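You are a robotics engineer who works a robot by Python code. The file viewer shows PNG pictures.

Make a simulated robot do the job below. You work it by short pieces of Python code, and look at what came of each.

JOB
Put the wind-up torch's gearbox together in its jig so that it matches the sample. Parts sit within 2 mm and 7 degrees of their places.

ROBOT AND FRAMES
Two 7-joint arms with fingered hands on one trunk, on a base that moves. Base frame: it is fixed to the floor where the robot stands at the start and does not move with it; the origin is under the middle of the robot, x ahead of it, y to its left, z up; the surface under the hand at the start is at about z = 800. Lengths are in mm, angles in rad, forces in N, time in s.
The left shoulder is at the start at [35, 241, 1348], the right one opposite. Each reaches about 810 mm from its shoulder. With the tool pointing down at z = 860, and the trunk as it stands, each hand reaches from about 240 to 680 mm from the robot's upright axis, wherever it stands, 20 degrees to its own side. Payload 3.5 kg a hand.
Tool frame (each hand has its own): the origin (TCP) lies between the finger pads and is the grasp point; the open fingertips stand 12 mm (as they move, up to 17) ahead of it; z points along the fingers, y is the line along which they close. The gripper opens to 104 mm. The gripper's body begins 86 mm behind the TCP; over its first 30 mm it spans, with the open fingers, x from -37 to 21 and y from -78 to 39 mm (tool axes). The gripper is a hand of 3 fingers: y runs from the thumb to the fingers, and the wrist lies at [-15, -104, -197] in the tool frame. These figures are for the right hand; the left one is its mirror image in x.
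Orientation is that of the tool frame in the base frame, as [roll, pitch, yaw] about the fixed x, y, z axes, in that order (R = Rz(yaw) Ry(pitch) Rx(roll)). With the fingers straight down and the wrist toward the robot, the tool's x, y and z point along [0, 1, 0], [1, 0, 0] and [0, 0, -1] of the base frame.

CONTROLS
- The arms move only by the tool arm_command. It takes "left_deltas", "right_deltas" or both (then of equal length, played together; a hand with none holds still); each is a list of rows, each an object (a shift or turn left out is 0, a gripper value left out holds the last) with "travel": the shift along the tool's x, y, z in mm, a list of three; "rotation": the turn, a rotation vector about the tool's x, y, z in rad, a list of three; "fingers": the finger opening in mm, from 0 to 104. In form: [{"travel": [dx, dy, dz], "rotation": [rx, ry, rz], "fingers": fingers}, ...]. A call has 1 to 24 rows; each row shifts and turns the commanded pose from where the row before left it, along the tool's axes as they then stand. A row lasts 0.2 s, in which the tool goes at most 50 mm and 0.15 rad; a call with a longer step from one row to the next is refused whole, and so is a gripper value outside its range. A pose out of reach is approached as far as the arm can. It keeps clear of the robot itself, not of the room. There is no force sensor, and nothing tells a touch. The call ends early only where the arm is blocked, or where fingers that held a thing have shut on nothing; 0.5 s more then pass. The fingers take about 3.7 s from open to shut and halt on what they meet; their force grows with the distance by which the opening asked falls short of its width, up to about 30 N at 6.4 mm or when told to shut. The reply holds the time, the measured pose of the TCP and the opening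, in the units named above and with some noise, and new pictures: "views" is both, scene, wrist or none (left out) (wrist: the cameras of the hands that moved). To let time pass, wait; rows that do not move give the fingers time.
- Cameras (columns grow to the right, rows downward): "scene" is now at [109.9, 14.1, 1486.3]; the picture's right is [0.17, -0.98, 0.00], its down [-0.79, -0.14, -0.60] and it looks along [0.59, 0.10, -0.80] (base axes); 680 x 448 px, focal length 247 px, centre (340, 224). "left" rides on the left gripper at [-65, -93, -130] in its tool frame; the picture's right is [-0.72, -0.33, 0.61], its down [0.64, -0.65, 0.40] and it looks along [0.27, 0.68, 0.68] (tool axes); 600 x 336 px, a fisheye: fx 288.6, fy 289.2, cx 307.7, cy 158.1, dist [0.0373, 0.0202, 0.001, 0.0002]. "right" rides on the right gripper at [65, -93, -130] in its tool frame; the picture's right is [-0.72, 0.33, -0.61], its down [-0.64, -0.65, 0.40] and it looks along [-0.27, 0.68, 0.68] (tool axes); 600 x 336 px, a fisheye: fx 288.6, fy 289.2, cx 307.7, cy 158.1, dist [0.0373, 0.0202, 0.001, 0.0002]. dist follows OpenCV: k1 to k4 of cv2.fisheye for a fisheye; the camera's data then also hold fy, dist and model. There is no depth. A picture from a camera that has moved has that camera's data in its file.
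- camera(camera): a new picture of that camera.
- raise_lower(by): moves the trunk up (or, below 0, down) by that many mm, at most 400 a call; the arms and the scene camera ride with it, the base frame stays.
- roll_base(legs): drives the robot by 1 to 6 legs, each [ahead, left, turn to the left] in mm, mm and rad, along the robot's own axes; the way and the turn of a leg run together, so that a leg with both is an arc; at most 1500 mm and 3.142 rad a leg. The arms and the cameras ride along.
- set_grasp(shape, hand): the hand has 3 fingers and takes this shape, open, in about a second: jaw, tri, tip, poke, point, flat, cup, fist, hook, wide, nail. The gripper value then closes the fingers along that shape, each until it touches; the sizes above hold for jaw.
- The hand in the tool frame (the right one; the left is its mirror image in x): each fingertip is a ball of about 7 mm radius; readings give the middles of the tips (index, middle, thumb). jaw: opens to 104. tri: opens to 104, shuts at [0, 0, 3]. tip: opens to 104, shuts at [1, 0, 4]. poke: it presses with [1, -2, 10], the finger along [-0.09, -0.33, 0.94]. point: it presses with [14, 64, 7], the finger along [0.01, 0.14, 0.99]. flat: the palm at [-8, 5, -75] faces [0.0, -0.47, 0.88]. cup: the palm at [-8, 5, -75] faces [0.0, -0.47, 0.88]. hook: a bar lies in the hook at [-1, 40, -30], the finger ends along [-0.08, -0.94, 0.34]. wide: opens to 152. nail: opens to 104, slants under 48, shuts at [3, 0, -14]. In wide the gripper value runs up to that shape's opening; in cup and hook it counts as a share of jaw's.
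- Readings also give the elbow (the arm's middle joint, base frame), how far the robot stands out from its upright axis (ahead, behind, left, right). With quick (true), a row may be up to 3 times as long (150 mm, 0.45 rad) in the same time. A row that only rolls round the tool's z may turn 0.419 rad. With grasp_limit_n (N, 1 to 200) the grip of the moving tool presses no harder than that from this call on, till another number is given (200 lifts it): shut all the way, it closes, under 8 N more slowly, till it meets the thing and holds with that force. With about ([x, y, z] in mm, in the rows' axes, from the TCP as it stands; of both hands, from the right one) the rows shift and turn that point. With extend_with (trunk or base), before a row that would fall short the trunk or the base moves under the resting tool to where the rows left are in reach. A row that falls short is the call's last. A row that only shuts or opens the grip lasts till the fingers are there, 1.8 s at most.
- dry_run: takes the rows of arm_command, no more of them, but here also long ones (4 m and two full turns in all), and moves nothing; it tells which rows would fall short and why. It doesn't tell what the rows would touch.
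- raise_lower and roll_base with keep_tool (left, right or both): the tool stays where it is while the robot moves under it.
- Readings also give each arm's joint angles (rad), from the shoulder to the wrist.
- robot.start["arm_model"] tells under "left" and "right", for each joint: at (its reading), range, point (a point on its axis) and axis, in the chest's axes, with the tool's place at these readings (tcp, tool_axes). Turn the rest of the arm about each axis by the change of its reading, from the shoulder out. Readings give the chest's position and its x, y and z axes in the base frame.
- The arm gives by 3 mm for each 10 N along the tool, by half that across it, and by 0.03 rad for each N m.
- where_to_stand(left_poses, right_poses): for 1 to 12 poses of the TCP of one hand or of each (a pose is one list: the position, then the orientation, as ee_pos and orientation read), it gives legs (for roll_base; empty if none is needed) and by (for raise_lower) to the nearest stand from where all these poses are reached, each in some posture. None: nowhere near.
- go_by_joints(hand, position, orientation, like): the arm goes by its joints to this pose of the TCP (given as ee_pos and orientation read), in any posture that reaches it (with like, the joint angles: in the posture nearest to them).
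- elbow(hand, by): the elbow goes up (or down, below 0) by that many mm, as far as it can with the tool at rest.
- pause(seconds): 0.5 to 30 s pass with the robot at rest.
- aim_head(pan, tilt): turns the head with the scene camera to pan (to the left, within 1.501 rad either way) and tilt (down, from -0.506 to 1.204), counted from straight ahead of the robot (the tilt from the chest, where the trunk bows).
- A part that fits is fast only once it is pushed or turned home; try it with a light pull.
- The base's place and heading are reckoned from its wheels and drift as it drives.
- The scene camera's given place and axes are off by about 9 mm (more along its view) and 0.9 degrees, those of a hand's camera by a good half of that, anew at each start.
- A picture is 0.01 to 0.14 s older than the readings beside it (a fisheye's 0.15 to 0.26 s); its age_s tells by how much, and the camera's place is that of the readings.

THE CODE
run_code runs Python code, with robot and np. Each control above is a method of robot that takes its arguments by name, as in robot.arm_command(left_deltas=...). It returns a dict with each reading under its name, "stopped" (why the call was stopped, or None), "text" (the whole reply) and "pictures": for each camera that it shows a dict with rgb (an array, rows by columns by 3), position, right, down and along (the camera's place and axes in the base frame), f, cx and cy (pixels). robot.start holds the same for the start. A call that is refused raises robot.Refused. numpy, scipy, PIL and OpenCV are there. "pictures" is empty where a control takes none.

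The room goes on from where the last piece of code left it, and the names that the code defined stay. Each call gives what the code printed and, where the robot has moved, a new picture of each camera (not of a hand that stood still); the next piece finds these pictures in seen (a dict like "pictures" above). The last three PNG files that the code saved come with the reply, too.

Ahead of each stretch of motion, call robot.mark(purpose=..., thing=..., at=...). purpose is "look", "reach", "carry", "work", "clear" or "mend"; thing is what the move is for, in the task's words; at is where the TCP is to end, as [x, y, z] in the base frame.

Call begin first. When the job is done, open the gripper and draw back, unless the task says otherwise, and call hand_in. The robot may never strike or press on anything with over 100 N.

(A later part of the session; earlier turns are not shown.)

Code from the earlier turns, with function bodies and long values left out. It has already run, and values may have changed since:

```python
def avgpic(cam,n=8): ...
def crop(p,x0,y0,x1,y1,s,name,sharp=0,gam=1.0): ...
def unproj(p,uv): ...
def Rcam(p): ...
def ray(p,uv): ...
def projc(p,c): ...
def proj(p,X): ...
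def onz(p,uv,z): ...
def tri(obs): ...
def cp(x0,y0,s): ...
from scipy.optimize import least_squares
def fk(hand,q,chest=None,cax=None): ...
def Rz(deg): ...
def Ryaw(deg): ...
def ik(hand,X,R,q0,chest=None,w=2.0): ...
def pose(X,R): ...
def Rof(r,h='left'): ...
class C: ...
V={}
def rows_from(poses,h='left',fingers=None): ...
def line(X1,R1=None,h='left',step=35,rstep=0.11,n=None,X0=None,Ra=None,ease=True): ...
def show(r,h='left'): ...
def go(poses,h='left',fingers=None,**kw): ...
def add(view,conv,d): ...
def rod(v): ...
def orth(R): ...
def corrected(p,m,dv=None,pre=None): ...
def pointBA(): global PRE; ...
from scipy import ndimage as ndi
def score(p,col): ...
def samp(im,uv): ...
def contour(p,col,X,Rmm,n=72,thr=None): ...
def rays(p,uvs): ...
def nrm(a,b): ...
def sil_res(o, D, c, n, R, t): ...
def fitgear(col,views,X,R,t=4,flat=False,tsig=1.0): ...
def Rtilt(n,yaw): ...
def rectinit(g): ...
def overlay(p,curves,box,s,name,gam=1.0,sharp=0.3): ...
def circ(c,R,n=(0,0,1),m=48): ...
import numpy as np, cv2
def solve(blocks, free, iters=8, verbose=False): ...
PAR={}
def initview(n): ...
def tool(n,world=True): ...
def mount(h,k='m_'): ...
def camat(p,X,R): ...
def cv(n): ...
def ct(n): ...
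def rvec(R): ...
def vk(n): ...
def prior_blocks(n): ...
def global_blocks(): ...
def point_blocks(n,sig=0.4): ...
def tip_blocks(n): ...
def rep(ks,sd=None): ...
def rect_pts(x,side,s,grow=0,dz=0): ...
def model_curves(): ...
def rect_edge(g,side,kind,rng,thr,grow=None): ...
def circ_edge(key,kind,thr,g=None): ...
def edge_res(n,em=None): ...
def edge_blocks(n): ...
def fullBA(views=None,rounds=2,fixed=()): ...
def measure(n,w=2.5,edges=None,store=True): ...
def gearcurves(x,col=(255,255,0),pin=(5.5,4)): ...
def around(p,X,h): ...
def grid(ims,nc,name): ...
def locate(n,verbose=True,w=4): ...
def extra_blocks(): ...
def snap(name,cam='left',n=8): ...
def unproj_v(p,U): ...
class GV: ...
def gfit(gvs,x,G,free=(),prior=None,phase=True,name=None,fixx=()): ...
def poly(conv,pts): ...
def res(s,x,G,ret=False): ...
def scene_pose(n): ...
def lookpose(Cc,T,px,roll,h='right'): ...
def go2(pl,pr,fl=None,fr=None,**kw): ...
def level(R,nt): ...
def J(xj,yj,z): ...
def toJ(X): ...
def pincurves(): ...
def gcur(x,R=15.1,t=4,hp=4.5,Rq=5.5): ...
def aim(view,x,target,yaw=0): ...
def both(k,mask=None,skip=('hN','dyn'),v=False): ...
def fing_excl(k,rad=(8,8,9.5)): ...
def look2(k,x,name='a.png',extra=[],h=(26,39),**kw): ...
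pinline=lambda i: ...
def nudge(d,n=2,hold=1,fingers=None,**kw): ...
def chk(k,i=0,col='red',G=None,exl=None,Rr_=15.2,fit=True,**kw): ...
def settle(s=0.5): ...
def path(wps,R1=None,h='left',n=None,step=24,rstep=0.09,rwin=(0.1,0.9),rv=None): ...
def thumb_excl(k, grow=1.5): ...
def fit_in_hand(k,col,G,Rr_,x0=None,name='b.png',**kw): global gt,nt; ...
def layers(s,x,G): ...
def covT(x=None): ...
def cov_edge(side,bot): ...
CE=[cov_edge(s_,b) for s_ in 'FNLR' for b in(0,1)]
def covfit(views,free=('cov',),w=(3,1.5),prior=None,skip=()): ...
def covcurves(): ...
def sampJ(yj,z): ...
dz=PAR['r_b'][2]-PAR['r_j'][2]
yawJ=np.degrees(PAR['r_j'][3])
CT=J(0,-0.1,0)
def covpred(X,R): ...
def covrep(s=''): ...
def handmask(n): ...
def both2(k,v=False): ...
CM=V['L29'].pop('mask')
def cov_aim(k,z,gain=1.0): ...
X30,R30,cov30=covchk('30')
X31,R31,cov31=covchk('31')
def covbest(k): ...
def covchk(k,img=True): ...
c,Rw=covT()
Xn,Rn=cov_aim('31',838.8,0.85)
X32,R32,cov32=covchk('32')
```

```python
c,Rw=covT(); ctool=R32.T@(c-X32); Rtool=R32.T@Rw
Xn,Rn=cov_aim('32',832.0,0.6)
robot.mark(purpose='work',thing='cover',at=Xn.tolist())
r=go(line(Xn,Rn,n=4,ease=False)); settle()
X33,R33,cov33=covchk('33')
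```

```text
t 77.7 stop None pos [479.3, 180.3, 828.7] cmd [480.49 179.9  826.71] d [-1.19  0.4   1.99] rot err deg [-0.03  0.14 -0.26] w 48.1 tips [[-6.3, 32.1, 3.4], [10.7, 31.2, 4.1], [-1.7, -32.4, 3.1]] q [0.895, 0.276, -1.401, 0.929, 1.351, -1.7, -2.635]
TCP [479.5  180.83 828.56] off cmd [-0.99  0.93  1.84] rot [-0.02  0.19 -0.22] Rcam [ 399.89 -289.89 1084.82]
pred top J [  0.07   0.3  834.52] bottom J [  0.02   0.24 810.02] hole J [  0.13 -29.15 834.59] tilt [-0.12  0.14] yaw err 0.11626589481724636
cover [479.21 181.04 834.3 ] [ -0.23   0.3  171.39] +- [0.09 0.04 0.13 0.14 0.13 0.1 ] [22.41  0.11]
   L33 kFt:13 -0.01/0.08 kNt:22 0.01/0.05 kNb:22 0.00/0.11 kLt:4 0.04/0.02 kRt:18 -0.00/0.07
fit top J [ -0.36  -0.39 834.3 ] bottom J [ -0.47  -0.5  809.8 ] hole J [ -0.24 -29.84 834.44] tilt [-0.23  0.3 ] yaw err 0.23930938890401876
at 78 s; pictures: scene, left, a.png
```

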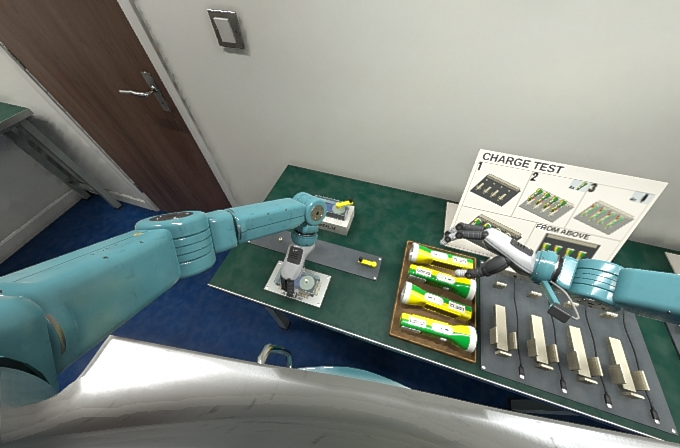

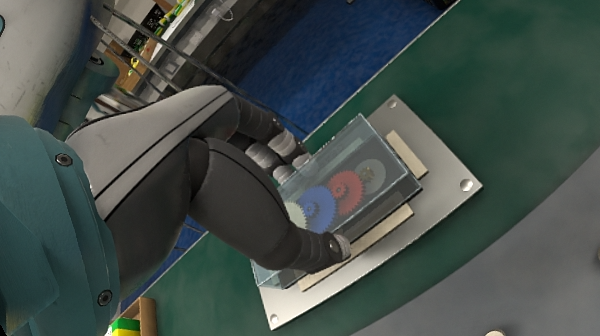

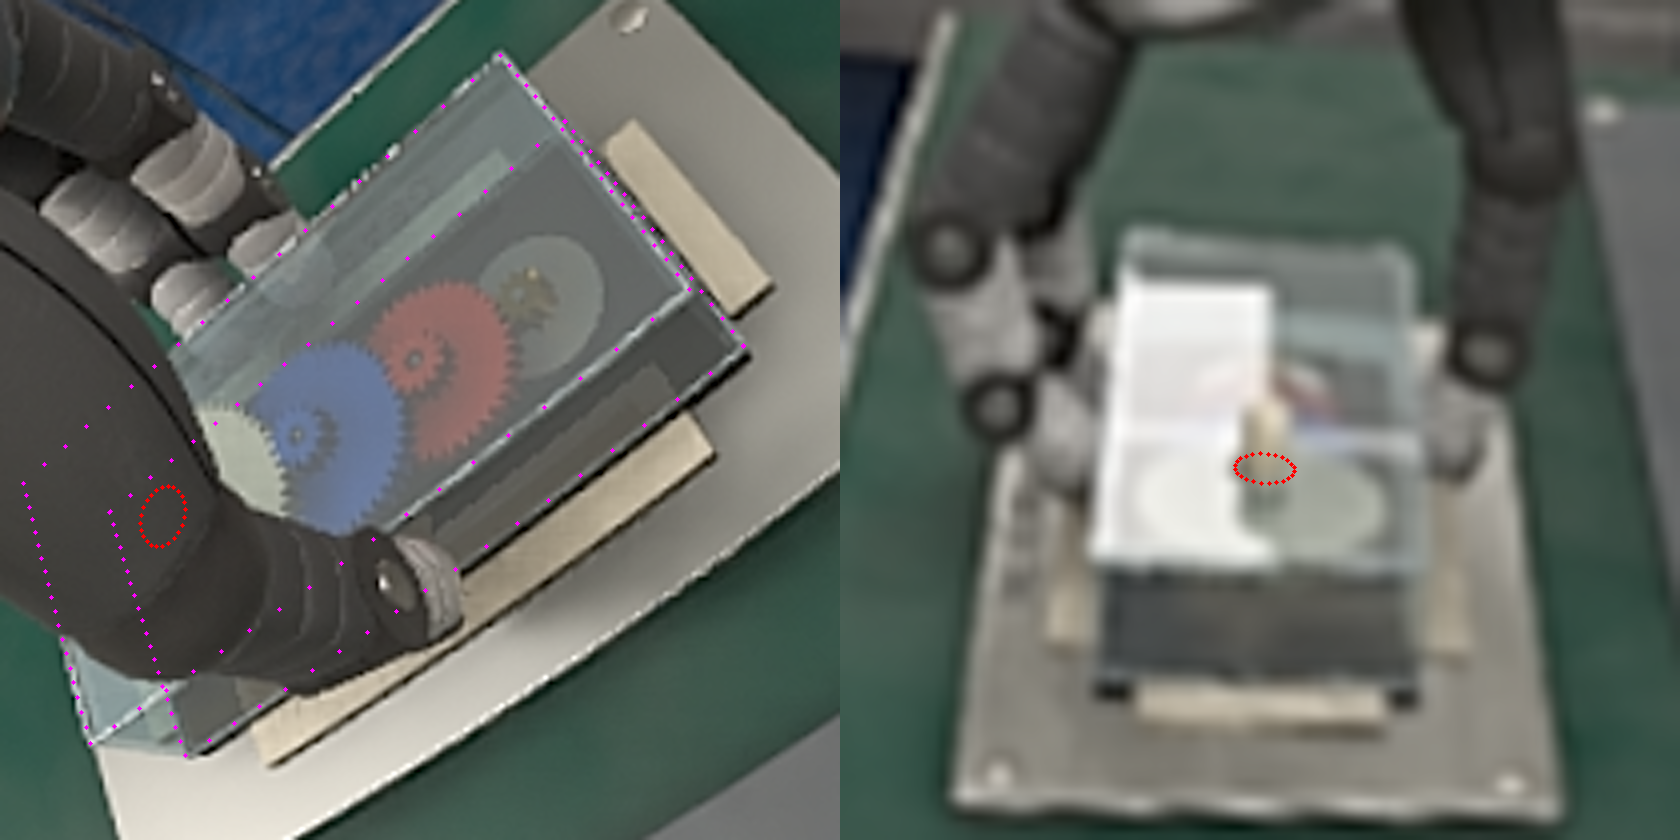

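```python
robot.mark(purpose='work',thing='cover',at=(C.X['left']+[0,0,-4]).tolist())
r=nudge([0,0,-4],n=3,hold=0,fingers=36,grasp_limit_n=24); settle()
X34,R34=both2('34'); V['L34']['mask']=CM; X34,R34=locate('L34',0); V['L34'].pop('mask'); PAR['cov']=cov33.copy(); cov34=covbest('34')
up=(X34[2]-C.X['left'][2])+0.5+1.6; print('up',up)
robot.mark(purpose='work',thing='cover',at=(C.X['left']+[0,0,up]).tolist())
r=nudge([0,0,up],n=4,hold=0); settle()
X35,R35=both2('35'); V['L35']['mask']=CM; X35,R35=locate('L35',0); V['L35'].pop('mask'); PAR['cov']=cov34+[0,0,max(0,(X35-X34)[2])*.6,0,0,0]; cov35=covbest('35')
ims=[]
for k in('34','35'):
    p=cv('R'+k);ims+=[overlay(cv('L'+k),[],(235,100,445,310),3.5,None,.8),overlay(p,[],around(p,CT+[0,-20,820],35),10.5,None,.8,1)]
grid(ims,2,'a.png')
```

```text
t 78.9 stop None pos [481.2, 181.0, 827.6] cmd [480.49 179.9  822.71] d [0.71 1.1  4.89] rot err deg [-0.05  0.02 -0.26] w 45.9 tips [[-4.7, 31.1, 3.9], [10.5, 31.4, 3.3], [0.9, -30.1, 3.0]] q [0.894, 0.272, -1.401, 0.922, 1.349, -1.696, -2.641]
TCP [479.75 181.2  827.43] off cmd [-0.73  1.3   4.72] rot [-0.04  0.08 -0.18] Rcam [ 399.57 -290.09 1084.87]
cover [479.19 181.02 834.15] [ -0.12   0.26 171.33] +- [0.09 0.04 0.13 0.14 0.12 0.1 ] [22.41  0.11]
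   L34 kFt:13 -0.01/0.06 kNt:21 0.01/0.07 kNb:22 0.02/0.05 kLt:5 0.11/0.14 kRt:18 0.01/0.06
fit top J [ -0.38  -0.42 834.15] bottom J [ -0.48  -0.48 809.65] hole J [ -0.29 -29.87 834.23] tilt [-0.12  0.26] yaw err 0.17295827735105718
up 6.825732726554156
t 80.5 stop None pos [481.4, 181.7, 829.4] cmd [480.49 179.9  829.54] d [ 0.91  1.8  -0.14] rot err deg [-0.05  0.02 -0.26] w 45.1 tips [[-4.7, 31.1, 3.9], [11.2, 31.4, 3.9], [0.9, -30.1, 3.0]] q [0.894, 0.279, -1.398, 0.935, 1.349, -1.702, -2.634]
TCP [479.9  181.39 829.05] off cmd [-0.58  1.49 -0.49] rot [-0.04  0.14 -0.21] Rcam [ 400.04 -289.85 1085.22]
cover [479.67 181.42 835.11] [ -0.18   0.5  171.31] +- [0.09 0.06 0.13 0.15 0.13 0.11] [22.41  0.11]
   L35 kFt:14 -0.05/0.11 kNt:22 0.00/0.06 kNb:23 -0.03/0.06 kLt:5 0.13/0.10 kRt:18 0.22/0.50
fit top J [  0.03   0.06 835.11] bottom J [ -0.17  -0.05 810.61] hole J [  0.12 -29.39 835.24] tilt [-0.18  0.5 ] yaw err 0.1621482705358801
at 81 s; pictures: scene, left, a.png
```

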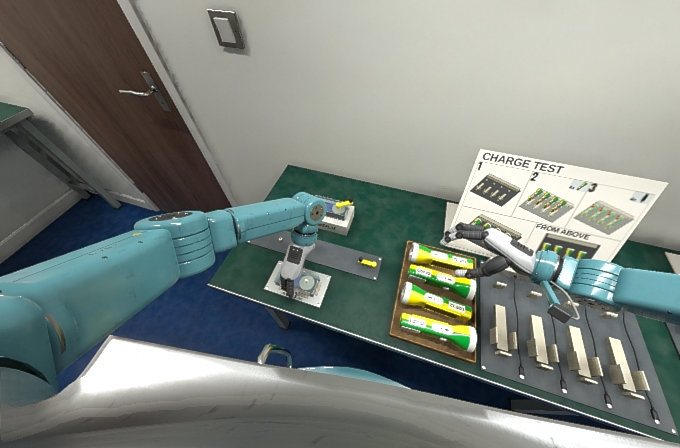

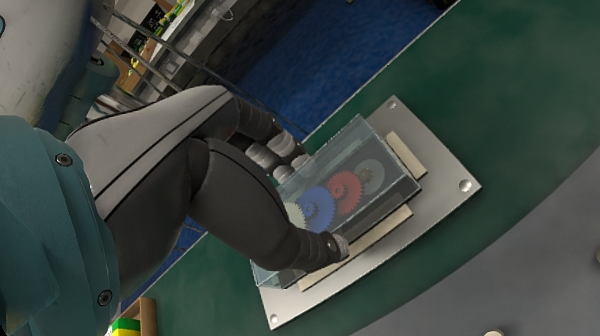

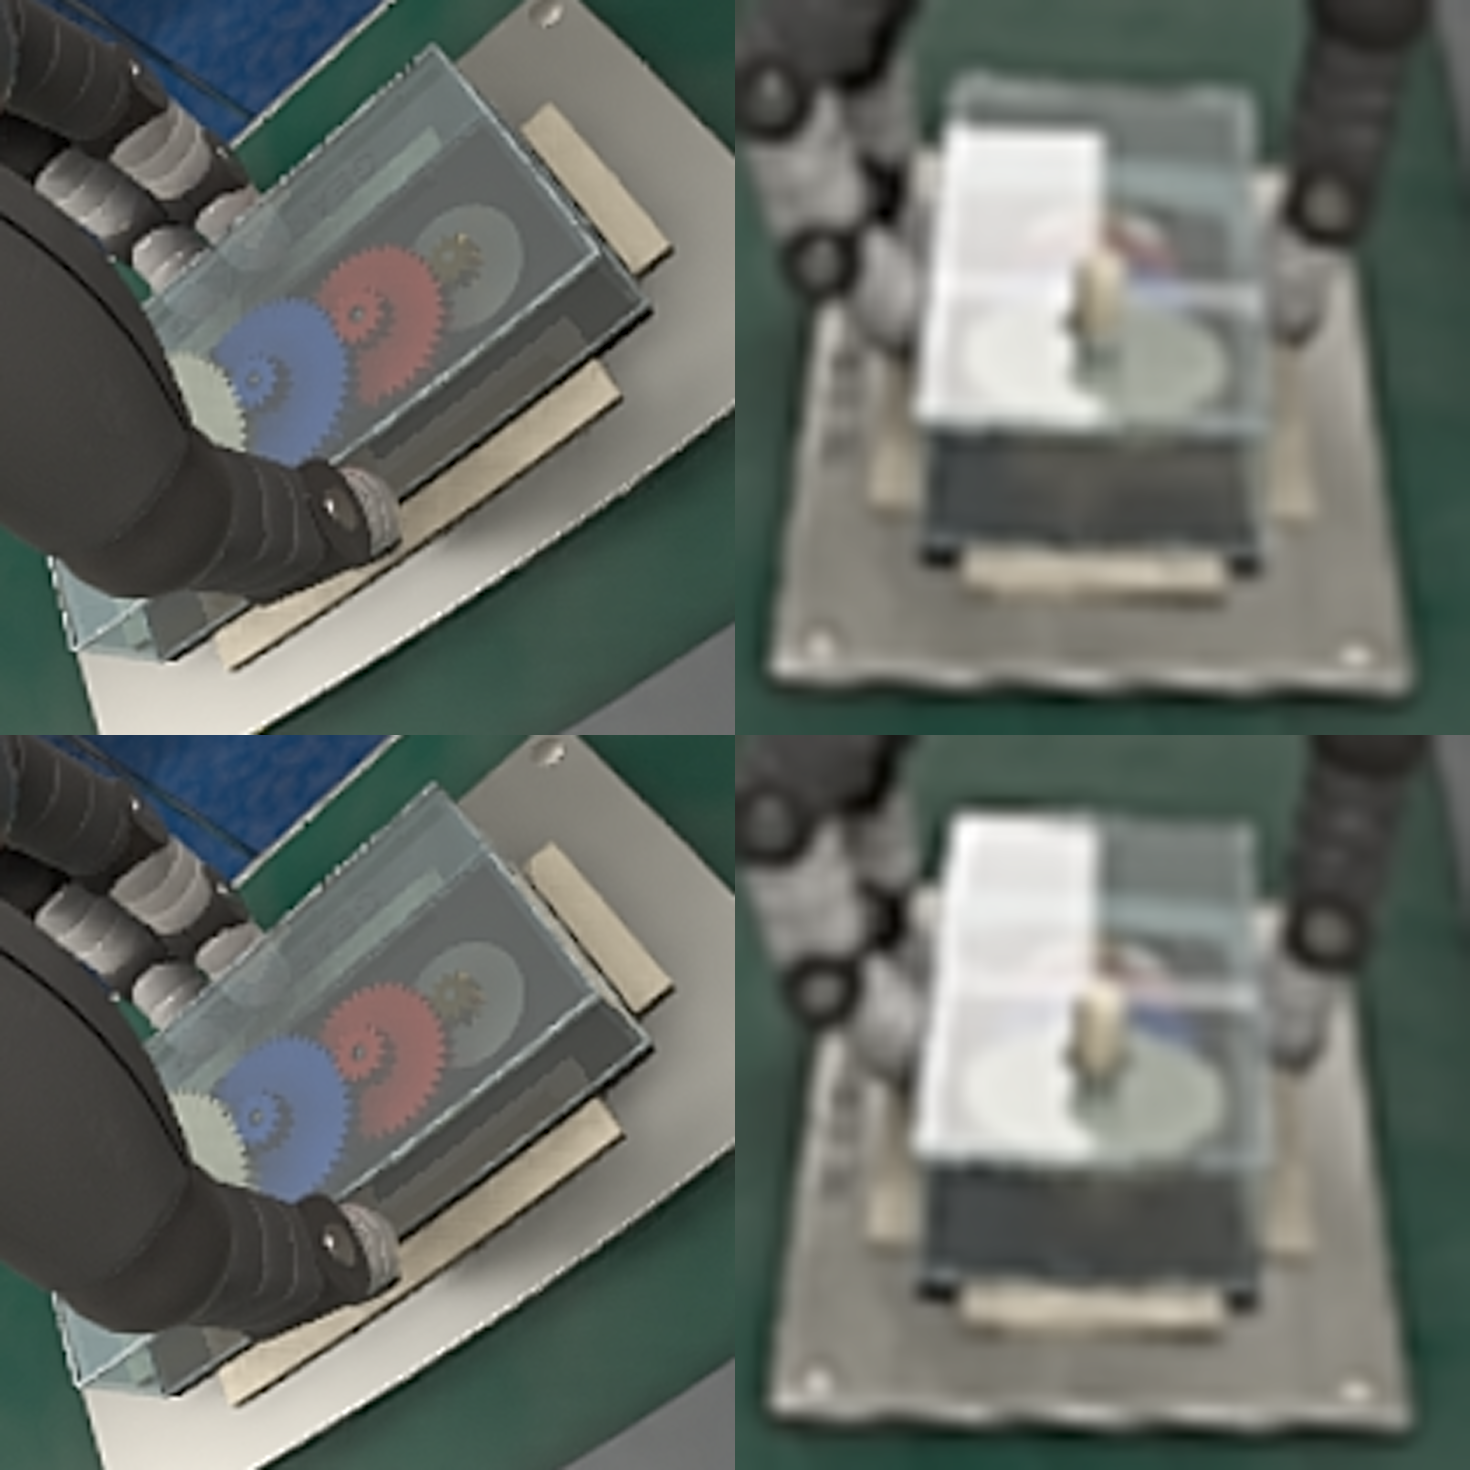

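```python
r=nudge([0,0,1.5],n=2,hold=0); settle()
X36,R36=both2('36'); V['L36']['mask']=CM; X36,R36=locate('L36',0); V['L36'].pop('mask'); PAR['cov']=cov35+[0,0,.5,0,0,0]; cov36=covbest('36')
def shift(a,b,box):
    A=V[a]['rgbf'].mean(2).astype(np.float32);B_=V[b]['rgbf'].mean(2).astype(np.float32)
    uu,vv=np.meshgrid(np.arange(box[0],box[2]),np.arange(box[1],box[3]));U=np.stack([uu,vv],-1).astype(float)
    f=lambda x:(samp(B_,U+x[:2]/2)*(1+x[2])+x[3]-samp(A,U-x[:2]/2)).ravel()/5
    return least_squares(f,[.11,.11,0,0],loss='soft_l1',diff_step=None).x[:2]
p=cv('R34')
def bx(X,w,h): c=proj(p,X).round().astype(int); return (c[0]-w,c[1]-h,c[0]+w+1,c[1]+h+1)
for b in('R35','R36'):
    print(b,'jig',shift('R34',b,bx(J(40,-84,805),7,4)),'cover top edge',shift('R34',b,bx(J(12,-58,833),8,3)),'housing corner',shift('R34',b,bx(J(-24,-58,808),3,3)),'shaft top',shift('R34',b,bx(J(0,-29.6,844),3,3)))
ims=[]
for k in('34','36'):
    p=cv('R'+k);ims+=[overlay(cv('L'+k),[],(330,130,435,235),7,None,.8),overlay(p,[],around(cv('R34'),CT+[0,-20,820],35),10.5,None,.8,1)]
grid(ims,2,'a.png')
```

```text
t 81.6 stop None pos [481.1, 180.9, 830.5] cmd [480.49 179.9  831.04] d [ 0.61  1.   -0.54] rot err deg [ 0.09  0.18 -0.2 ] w 45.0 tips [[-4.7, 31.1, 3.9], [11.2, 31.4, 3.9], [0.9, -30.1, 3.0]] q [0.895, 0.279, -1.398, 0.941, 1.351, -1.707, -2.628]
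TCP [480.12 180.76 831.01] off cmd [-0.37  0.85 -0.03] rot [ 0.02  0.17 -0.21] Rcam [ 399.97 -289.76 1085.15]
cover [480.48 181.65 837.9 ] [  1.38  -0.04 171.26] +- [0.09 0.06 0.13 0.14 0.12 0.11] [22.41  0.11]
   L36 kFt:13 -0.00/0.13 kNt:22 -0.03/0.06 kNb:23 0.01/0.04 kLt:4 -0.10/0.04 kRt:13 -0.07/0.17
fit top J [  0.79   0.41 837.9 ] bottom J [  0.72   0.99 813.4 ] hole J [  0.85 -29.04 837.19] tilt [ 1.38 -0.04] yaw err 0.11195693469986168
R35 jig [0.13 0.01] cover top edge [ 0.08 -0.04] housing corner [0.04 0.1 ] shaft top [ 0.11 -0.64]
R36 jig [0.12 0.1 ] cover top edge [ 0.11 -0.06] housing corner [ 0.11 -0.03] shaft top [-0.66 -1.16]
at 82 s; pictures: scene, a.png
```

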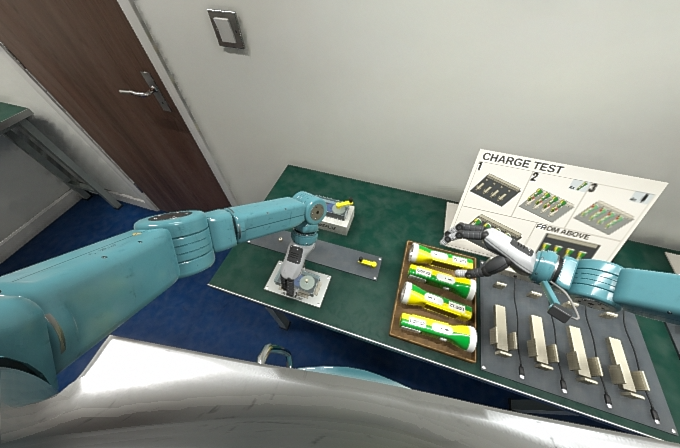

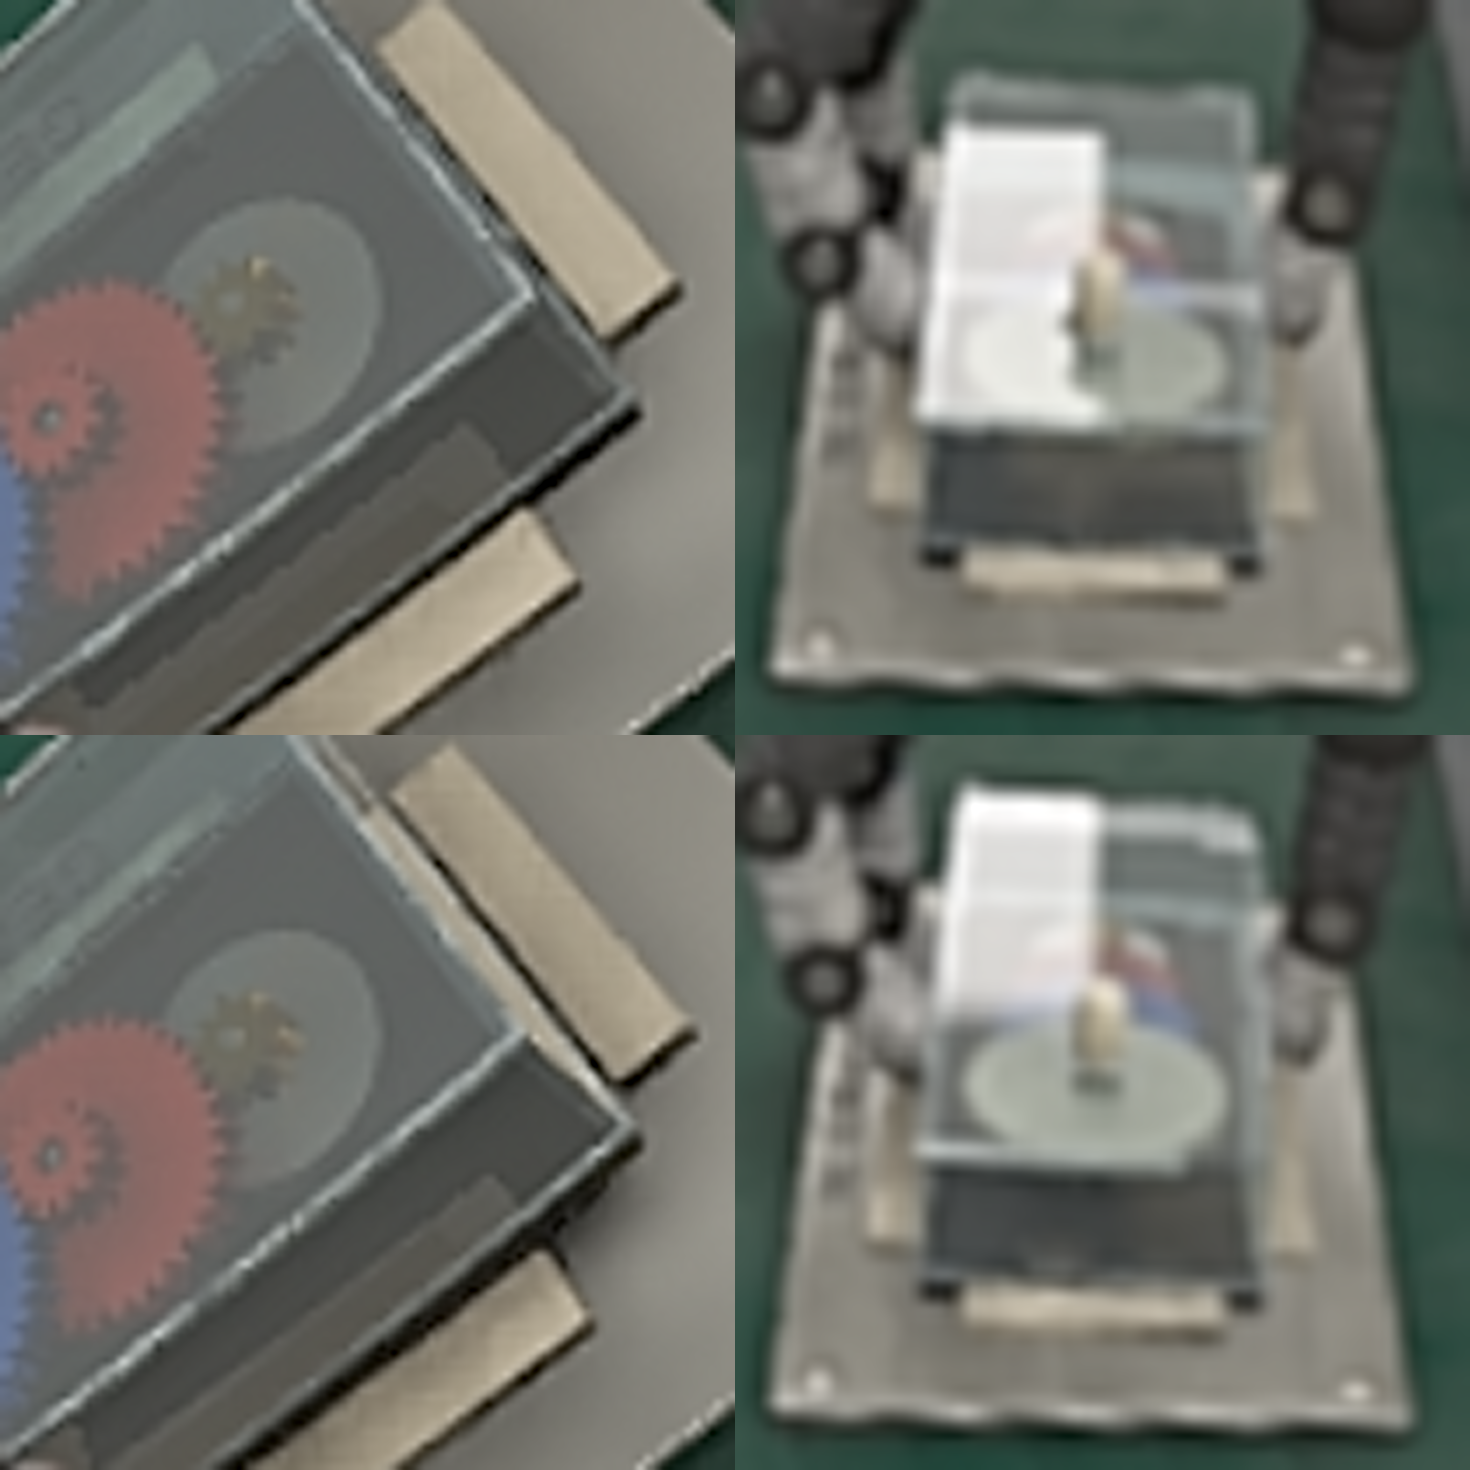

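```python
robot.mark(purpose='work',thing='cover',at=(C.X['left']+[-0.3,0,-4.8]).tolist())
r=nudge([-0.3,0,-4.8],n=4,hold=0); settle()
X37,R37=both2('37'); V['L37']['mask']=CM; X37,R37=locate('L37',0); V['L37'].pop('mask'); PAR['cov']=cov34.copy(); cov37=covbest('37')
ims=[]
for k in('34','37'):
    p=cv('R'+k);ims+=[overlay(cv('L'+k),[],(330,130,435,235),7,None,.8),overlay(p,[],around(cv('R34'),CT+[0,-20,820],35),10.5,None,.8,1)]
grid(ims,2,'a.png')
crop(V['L28'],440,35,545,130,12,'b.png',.5,1.0)
```

```text
t 83.2 stop None pos [480.5, 181.3, 828.1] cmd [480.19 179.9  826.24] d [0.31 1.4  1.86] rot err deg [ 0.09  0.18 -0.15] w 45.0 tips [[-4.7, 31.1, 3.9], [11.2, 31.4, 3.9], [0.9, -30.1, 3.0]] q [0.892, 0.276, -1.398, 0.93, 1.347, -1.7, -2.635]
TCP [479.48 181.05 828.18] off cmd [-0.7   1.15  1.95] rot [ 0.    0.03 -0.16] Rcam [ 399.88 -289.69 1085.09]
cover [479.03 180.98 834.19] [ -0.13   0.2  171.37] +- [0.09 0.04 0.12 0.13 0.12 0.1 ] [22.41  0.11]
   L37 kFt:14 -0.02/0.04 kNt:22 0.02/0.05 kNb:22 0.03/0.05 kLt:5 -0.04/0.05 kRt:18 -0.01/0.08
fit top J [ -0.53  -0.48 834.19] bottom J [ -0.6   -0.55 809.7 ] hole J [ -0.41 -29.93 834.28] tilt [-0.13  0.2 ] yaw err 0.22064802146570628
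at 84 s; pictures: scene, a.png, b.png
```

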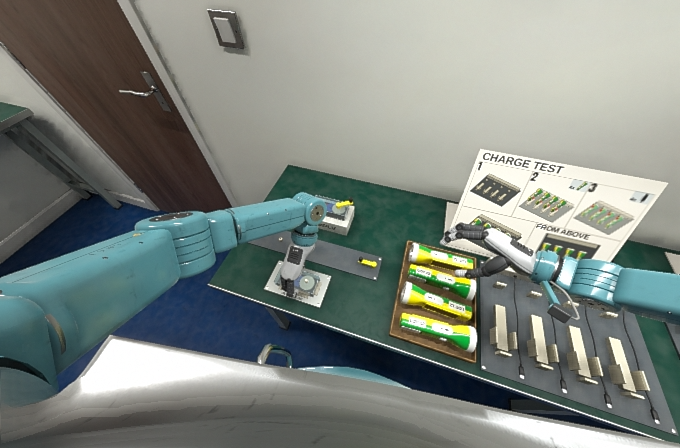

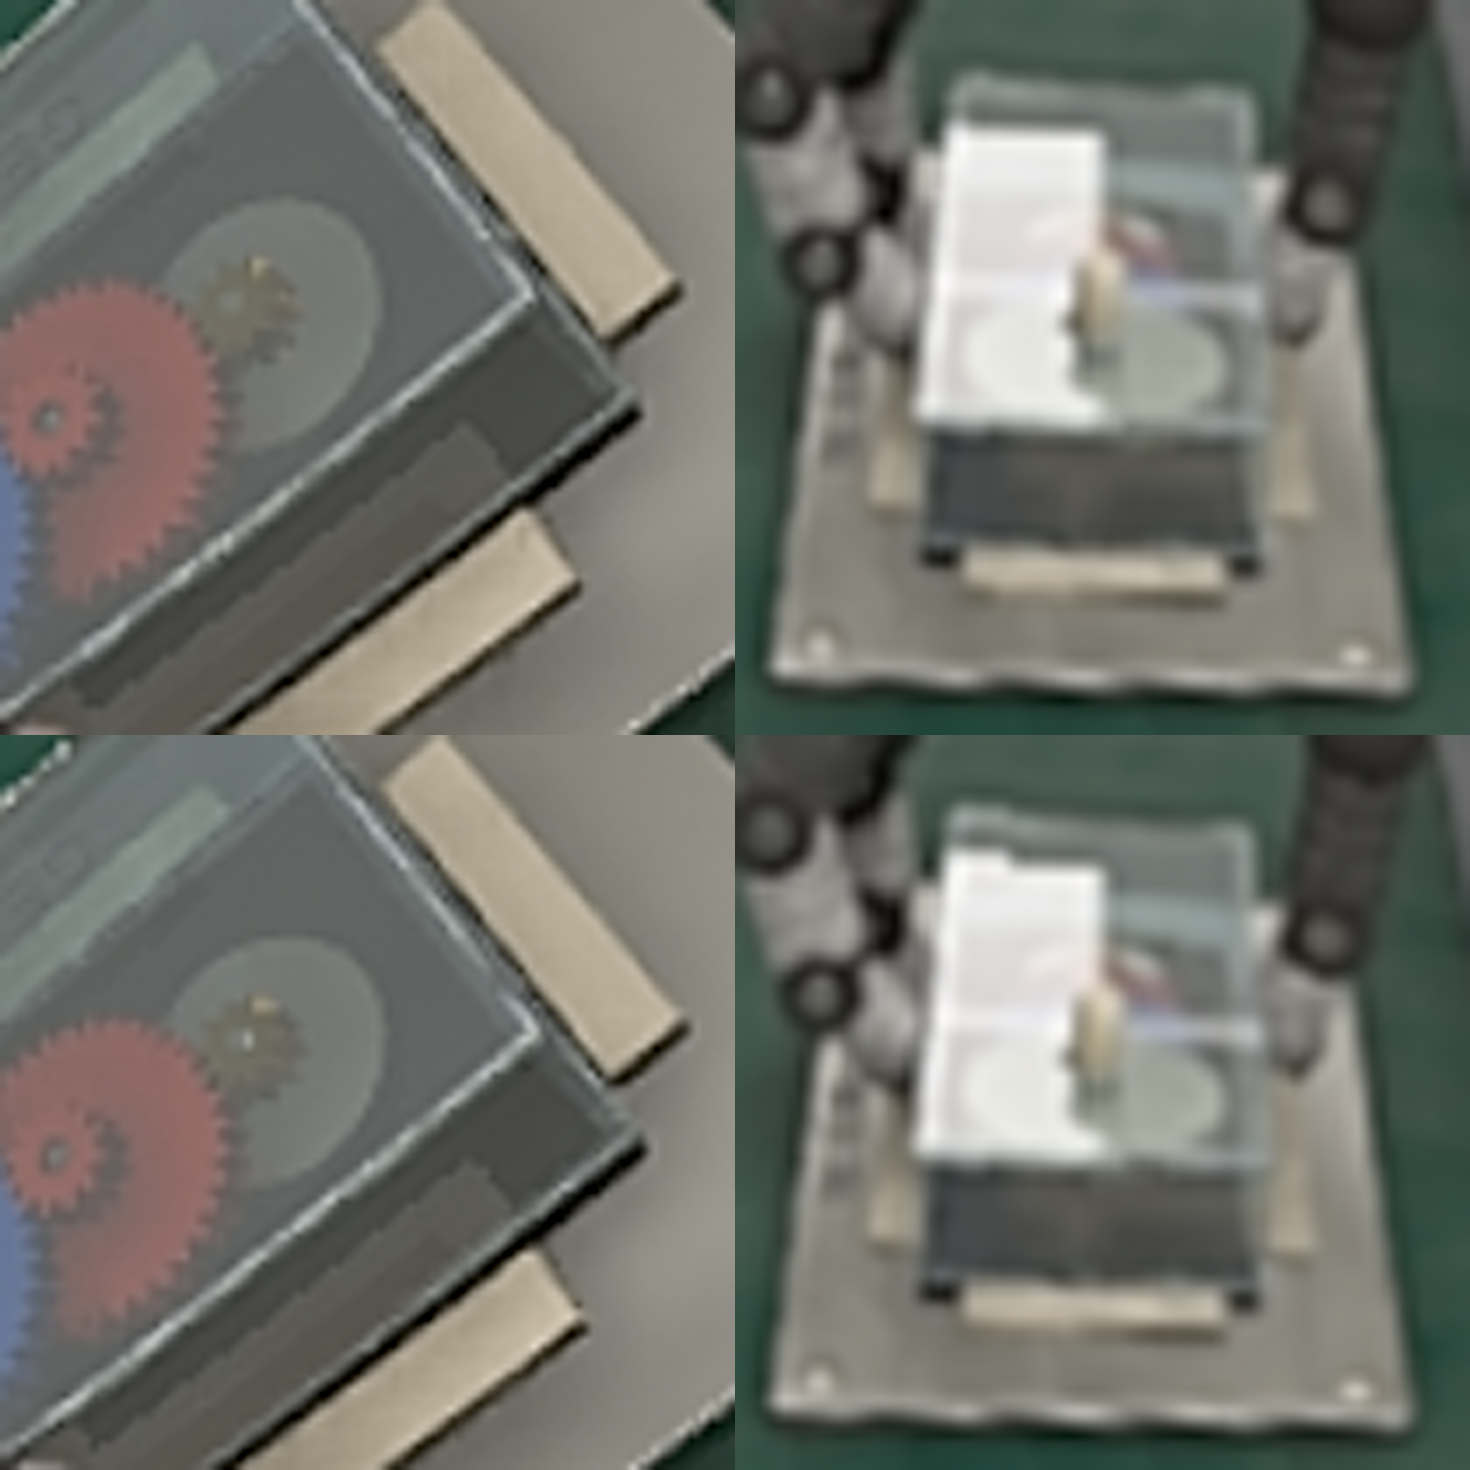

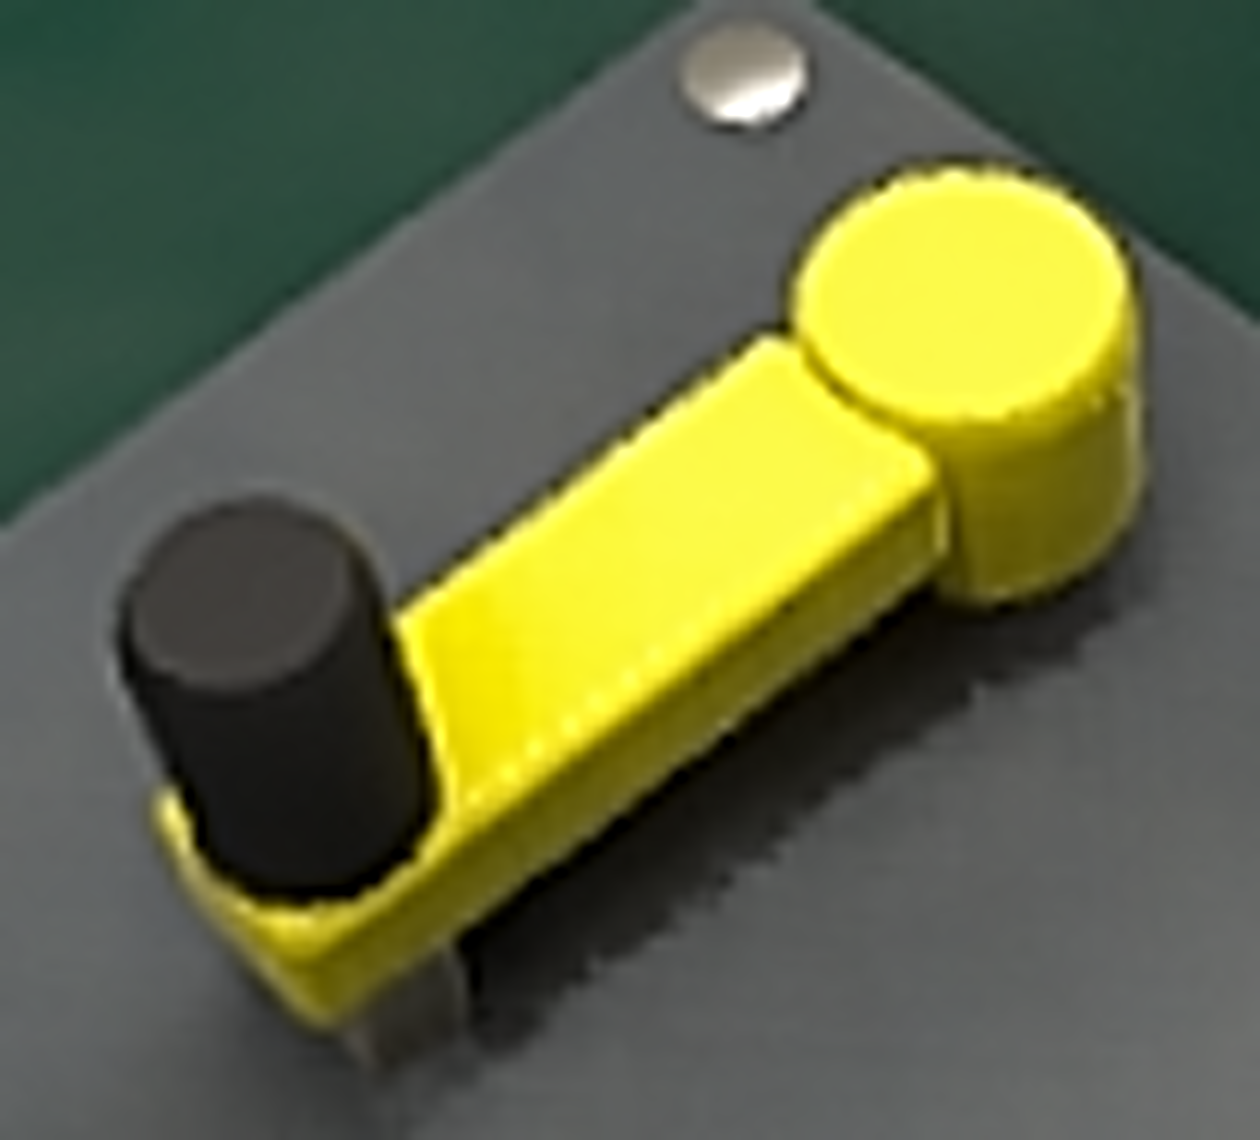

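```python
class KV(GV):
    def layers(s,x,G):
        n=nrm(x[3],x[4]); a=np.array([np.cos(x[5]),np.sin(x[5]),0]);a-=n*(a@n);a/=np.linalg.norm(a);M=np.array([a,np.cross(n,a),n])
        o=[float(v) for v in M@(s.o-x[:3])];D=s.D@M.T;gx=(D[...,0]/D[...,2]).astype(np.float32);gy=(D[...,1]/D[...,2]).astype(np.float32);w=np.float32(s.px/s.ss*1.2)
        P=lambda h:(o[0]+float(h-o[2])*gx,o[1]+float(h-o[2])*gy)
        cl=lambda d:np.clip(d/w+.5,0,1)
        def cyl(cx,R,h0,h1):
            ax,ay=P(h0);bx,by=P(h1);ax=ax-cx;bx=bx-cx;ex,ey=bx-ax,by-ay;t=np.clip(-(ax*ex+ay*ey)/(ex*ex+ey*ey+1e-9),0,1)
            return cl(R-np.hypot(ax,ay)),cl(R-np.hypot(ax+t*ex,ay+t*ey))
        def box(h):
            px,py=P(h);return cl(np.minimum(np.minimum(px-5.5,G['x1']-px),G['w']-abs(py)))
        kt,ks=cyl(G['L'],G['Rk'],G['hk'],-G['a0']);ht,hs=cyl(0,G['R'],0,-G['H'])
        top=np.maximum(np.maximum(ht,box(-G['a0'])),ks);al=np.maximum(np.maximum(top,hs),np.max([box(-h) for h in np.linspace(G['a0'],G['a1'],8)],0))
        Ls=[kt,ks-kt,top-ks,al-top,1-al]
        return np.stack([cv2.resize(cv2.GaussianBlur(l.astype(np.float32),(0,0),s.sig*s.ss),s.im.shape[1::-1],interpolation=cv2.INTER_AREA) for l in Ls],-1).astype(float)
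    def setbg(s,Ls):
        lum=s.im@[.3,.59,.11];bad=ndi.binary_dilation(Ls[...,-1]<.97,iterations=1)|~s.m
        i=ndi.distance_transform_edt(bad,return_distances=False,return_indices=True); s.bg=lum[i[0],i[1]]
    def res(s,x,G,ret=False):
        Ls=s.layers(x,G); im=s.im; ch=(im[...,0]+im[...,1])/2-im[...,2]
        Lc=cv2.GaussianBlur(Ls,(0,0),.9)
        A=Lc[s.m];co=np.linalg.lstsq(A,ch[s.m],rcond=None)[0];r1=(A@co-ch[s.m])
        lum=im@[.3,.59,.11]
        if not hasattr(s,'bg'): s.setbg(Ls)
        A=Ls[s.m][:,:-1];y=(lum-Ls[...,-1]*s.bg)[s.m];c2=np.linalg.lstsq(A,y,rcond=None)[0];r2=(A@c2-y)
        if ret: return Lc@co*.7,ch*.7,(Ls[...,:-1]@c2+Ls[...,-1]*s.bg)*.8,lum*.8
        return np.r_[r1,r2]/10*s.wt
GK=dict(N=1,R=8,H=14,L=40.5,Rk=5.5,hk=15,x1=46.5,w=6,a0=.6,a1=6.5)
def kmid(x): return x[:3]+20*np.array([np.cos(x[5]),np.sin(x[5]),0])
xk=np.r_[PAR['p_hub'],0,0,np.radians(81),0]
kv=[KV(cv(n),kmid(xk),30,'y',ss=2) for n in('L28','L2','L8','R1','R37')]
xk,GK=gfit(kv,xk,GK,free=('R','H','L','Rk','hk','x1','w','a0','a1'),phase=False,fixx=(6,),name='a.png')
xs=np.r_[PAR['p_samphub'],0,0,np.radians(-66.5),0]
ks=[KV(cv(n),kmid(xs),30,'y',ss=2) for n in('L28','L1','L8','R1','R37')]
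xs,_=gfit(ks,xs,GK,phase=False,fixx=(6,),name='b.png')
print('sample hub top ->jig',xs[2]-dz,'angle rel jig',np.degrees(xs[5])-yawJ)
```

```text
c [563.18 -28.49 824.29] n [ 0.2 -0.9] ph [81.32  0.  ] {'R': 7.89, 'H': 12.31, 'L': 40.06, 'Rk': 5.77, 'hk': 14.3, 'x1': 45.87, 'w': 5.95, 'a0': 1.47, 'a1': 7.74} sd [0.02 0.02 0.03 0.   0.   0.   0.01 0.05 0.03 0.01 0.08 0.03 0.01 0.03 0.04] cost 6211.3
c [717.01 100.96 892.  ] n [-1.4  0. ] ph [-63.63   0.  ] {} sd [0.04 0.02 0.02 0.   0.   0.  ] cost 9613.7
sample hub top ->jig 849.1551687256429 angle rel jig -54.7838411666562
at 84 s; pictures: a.png, b.png
```

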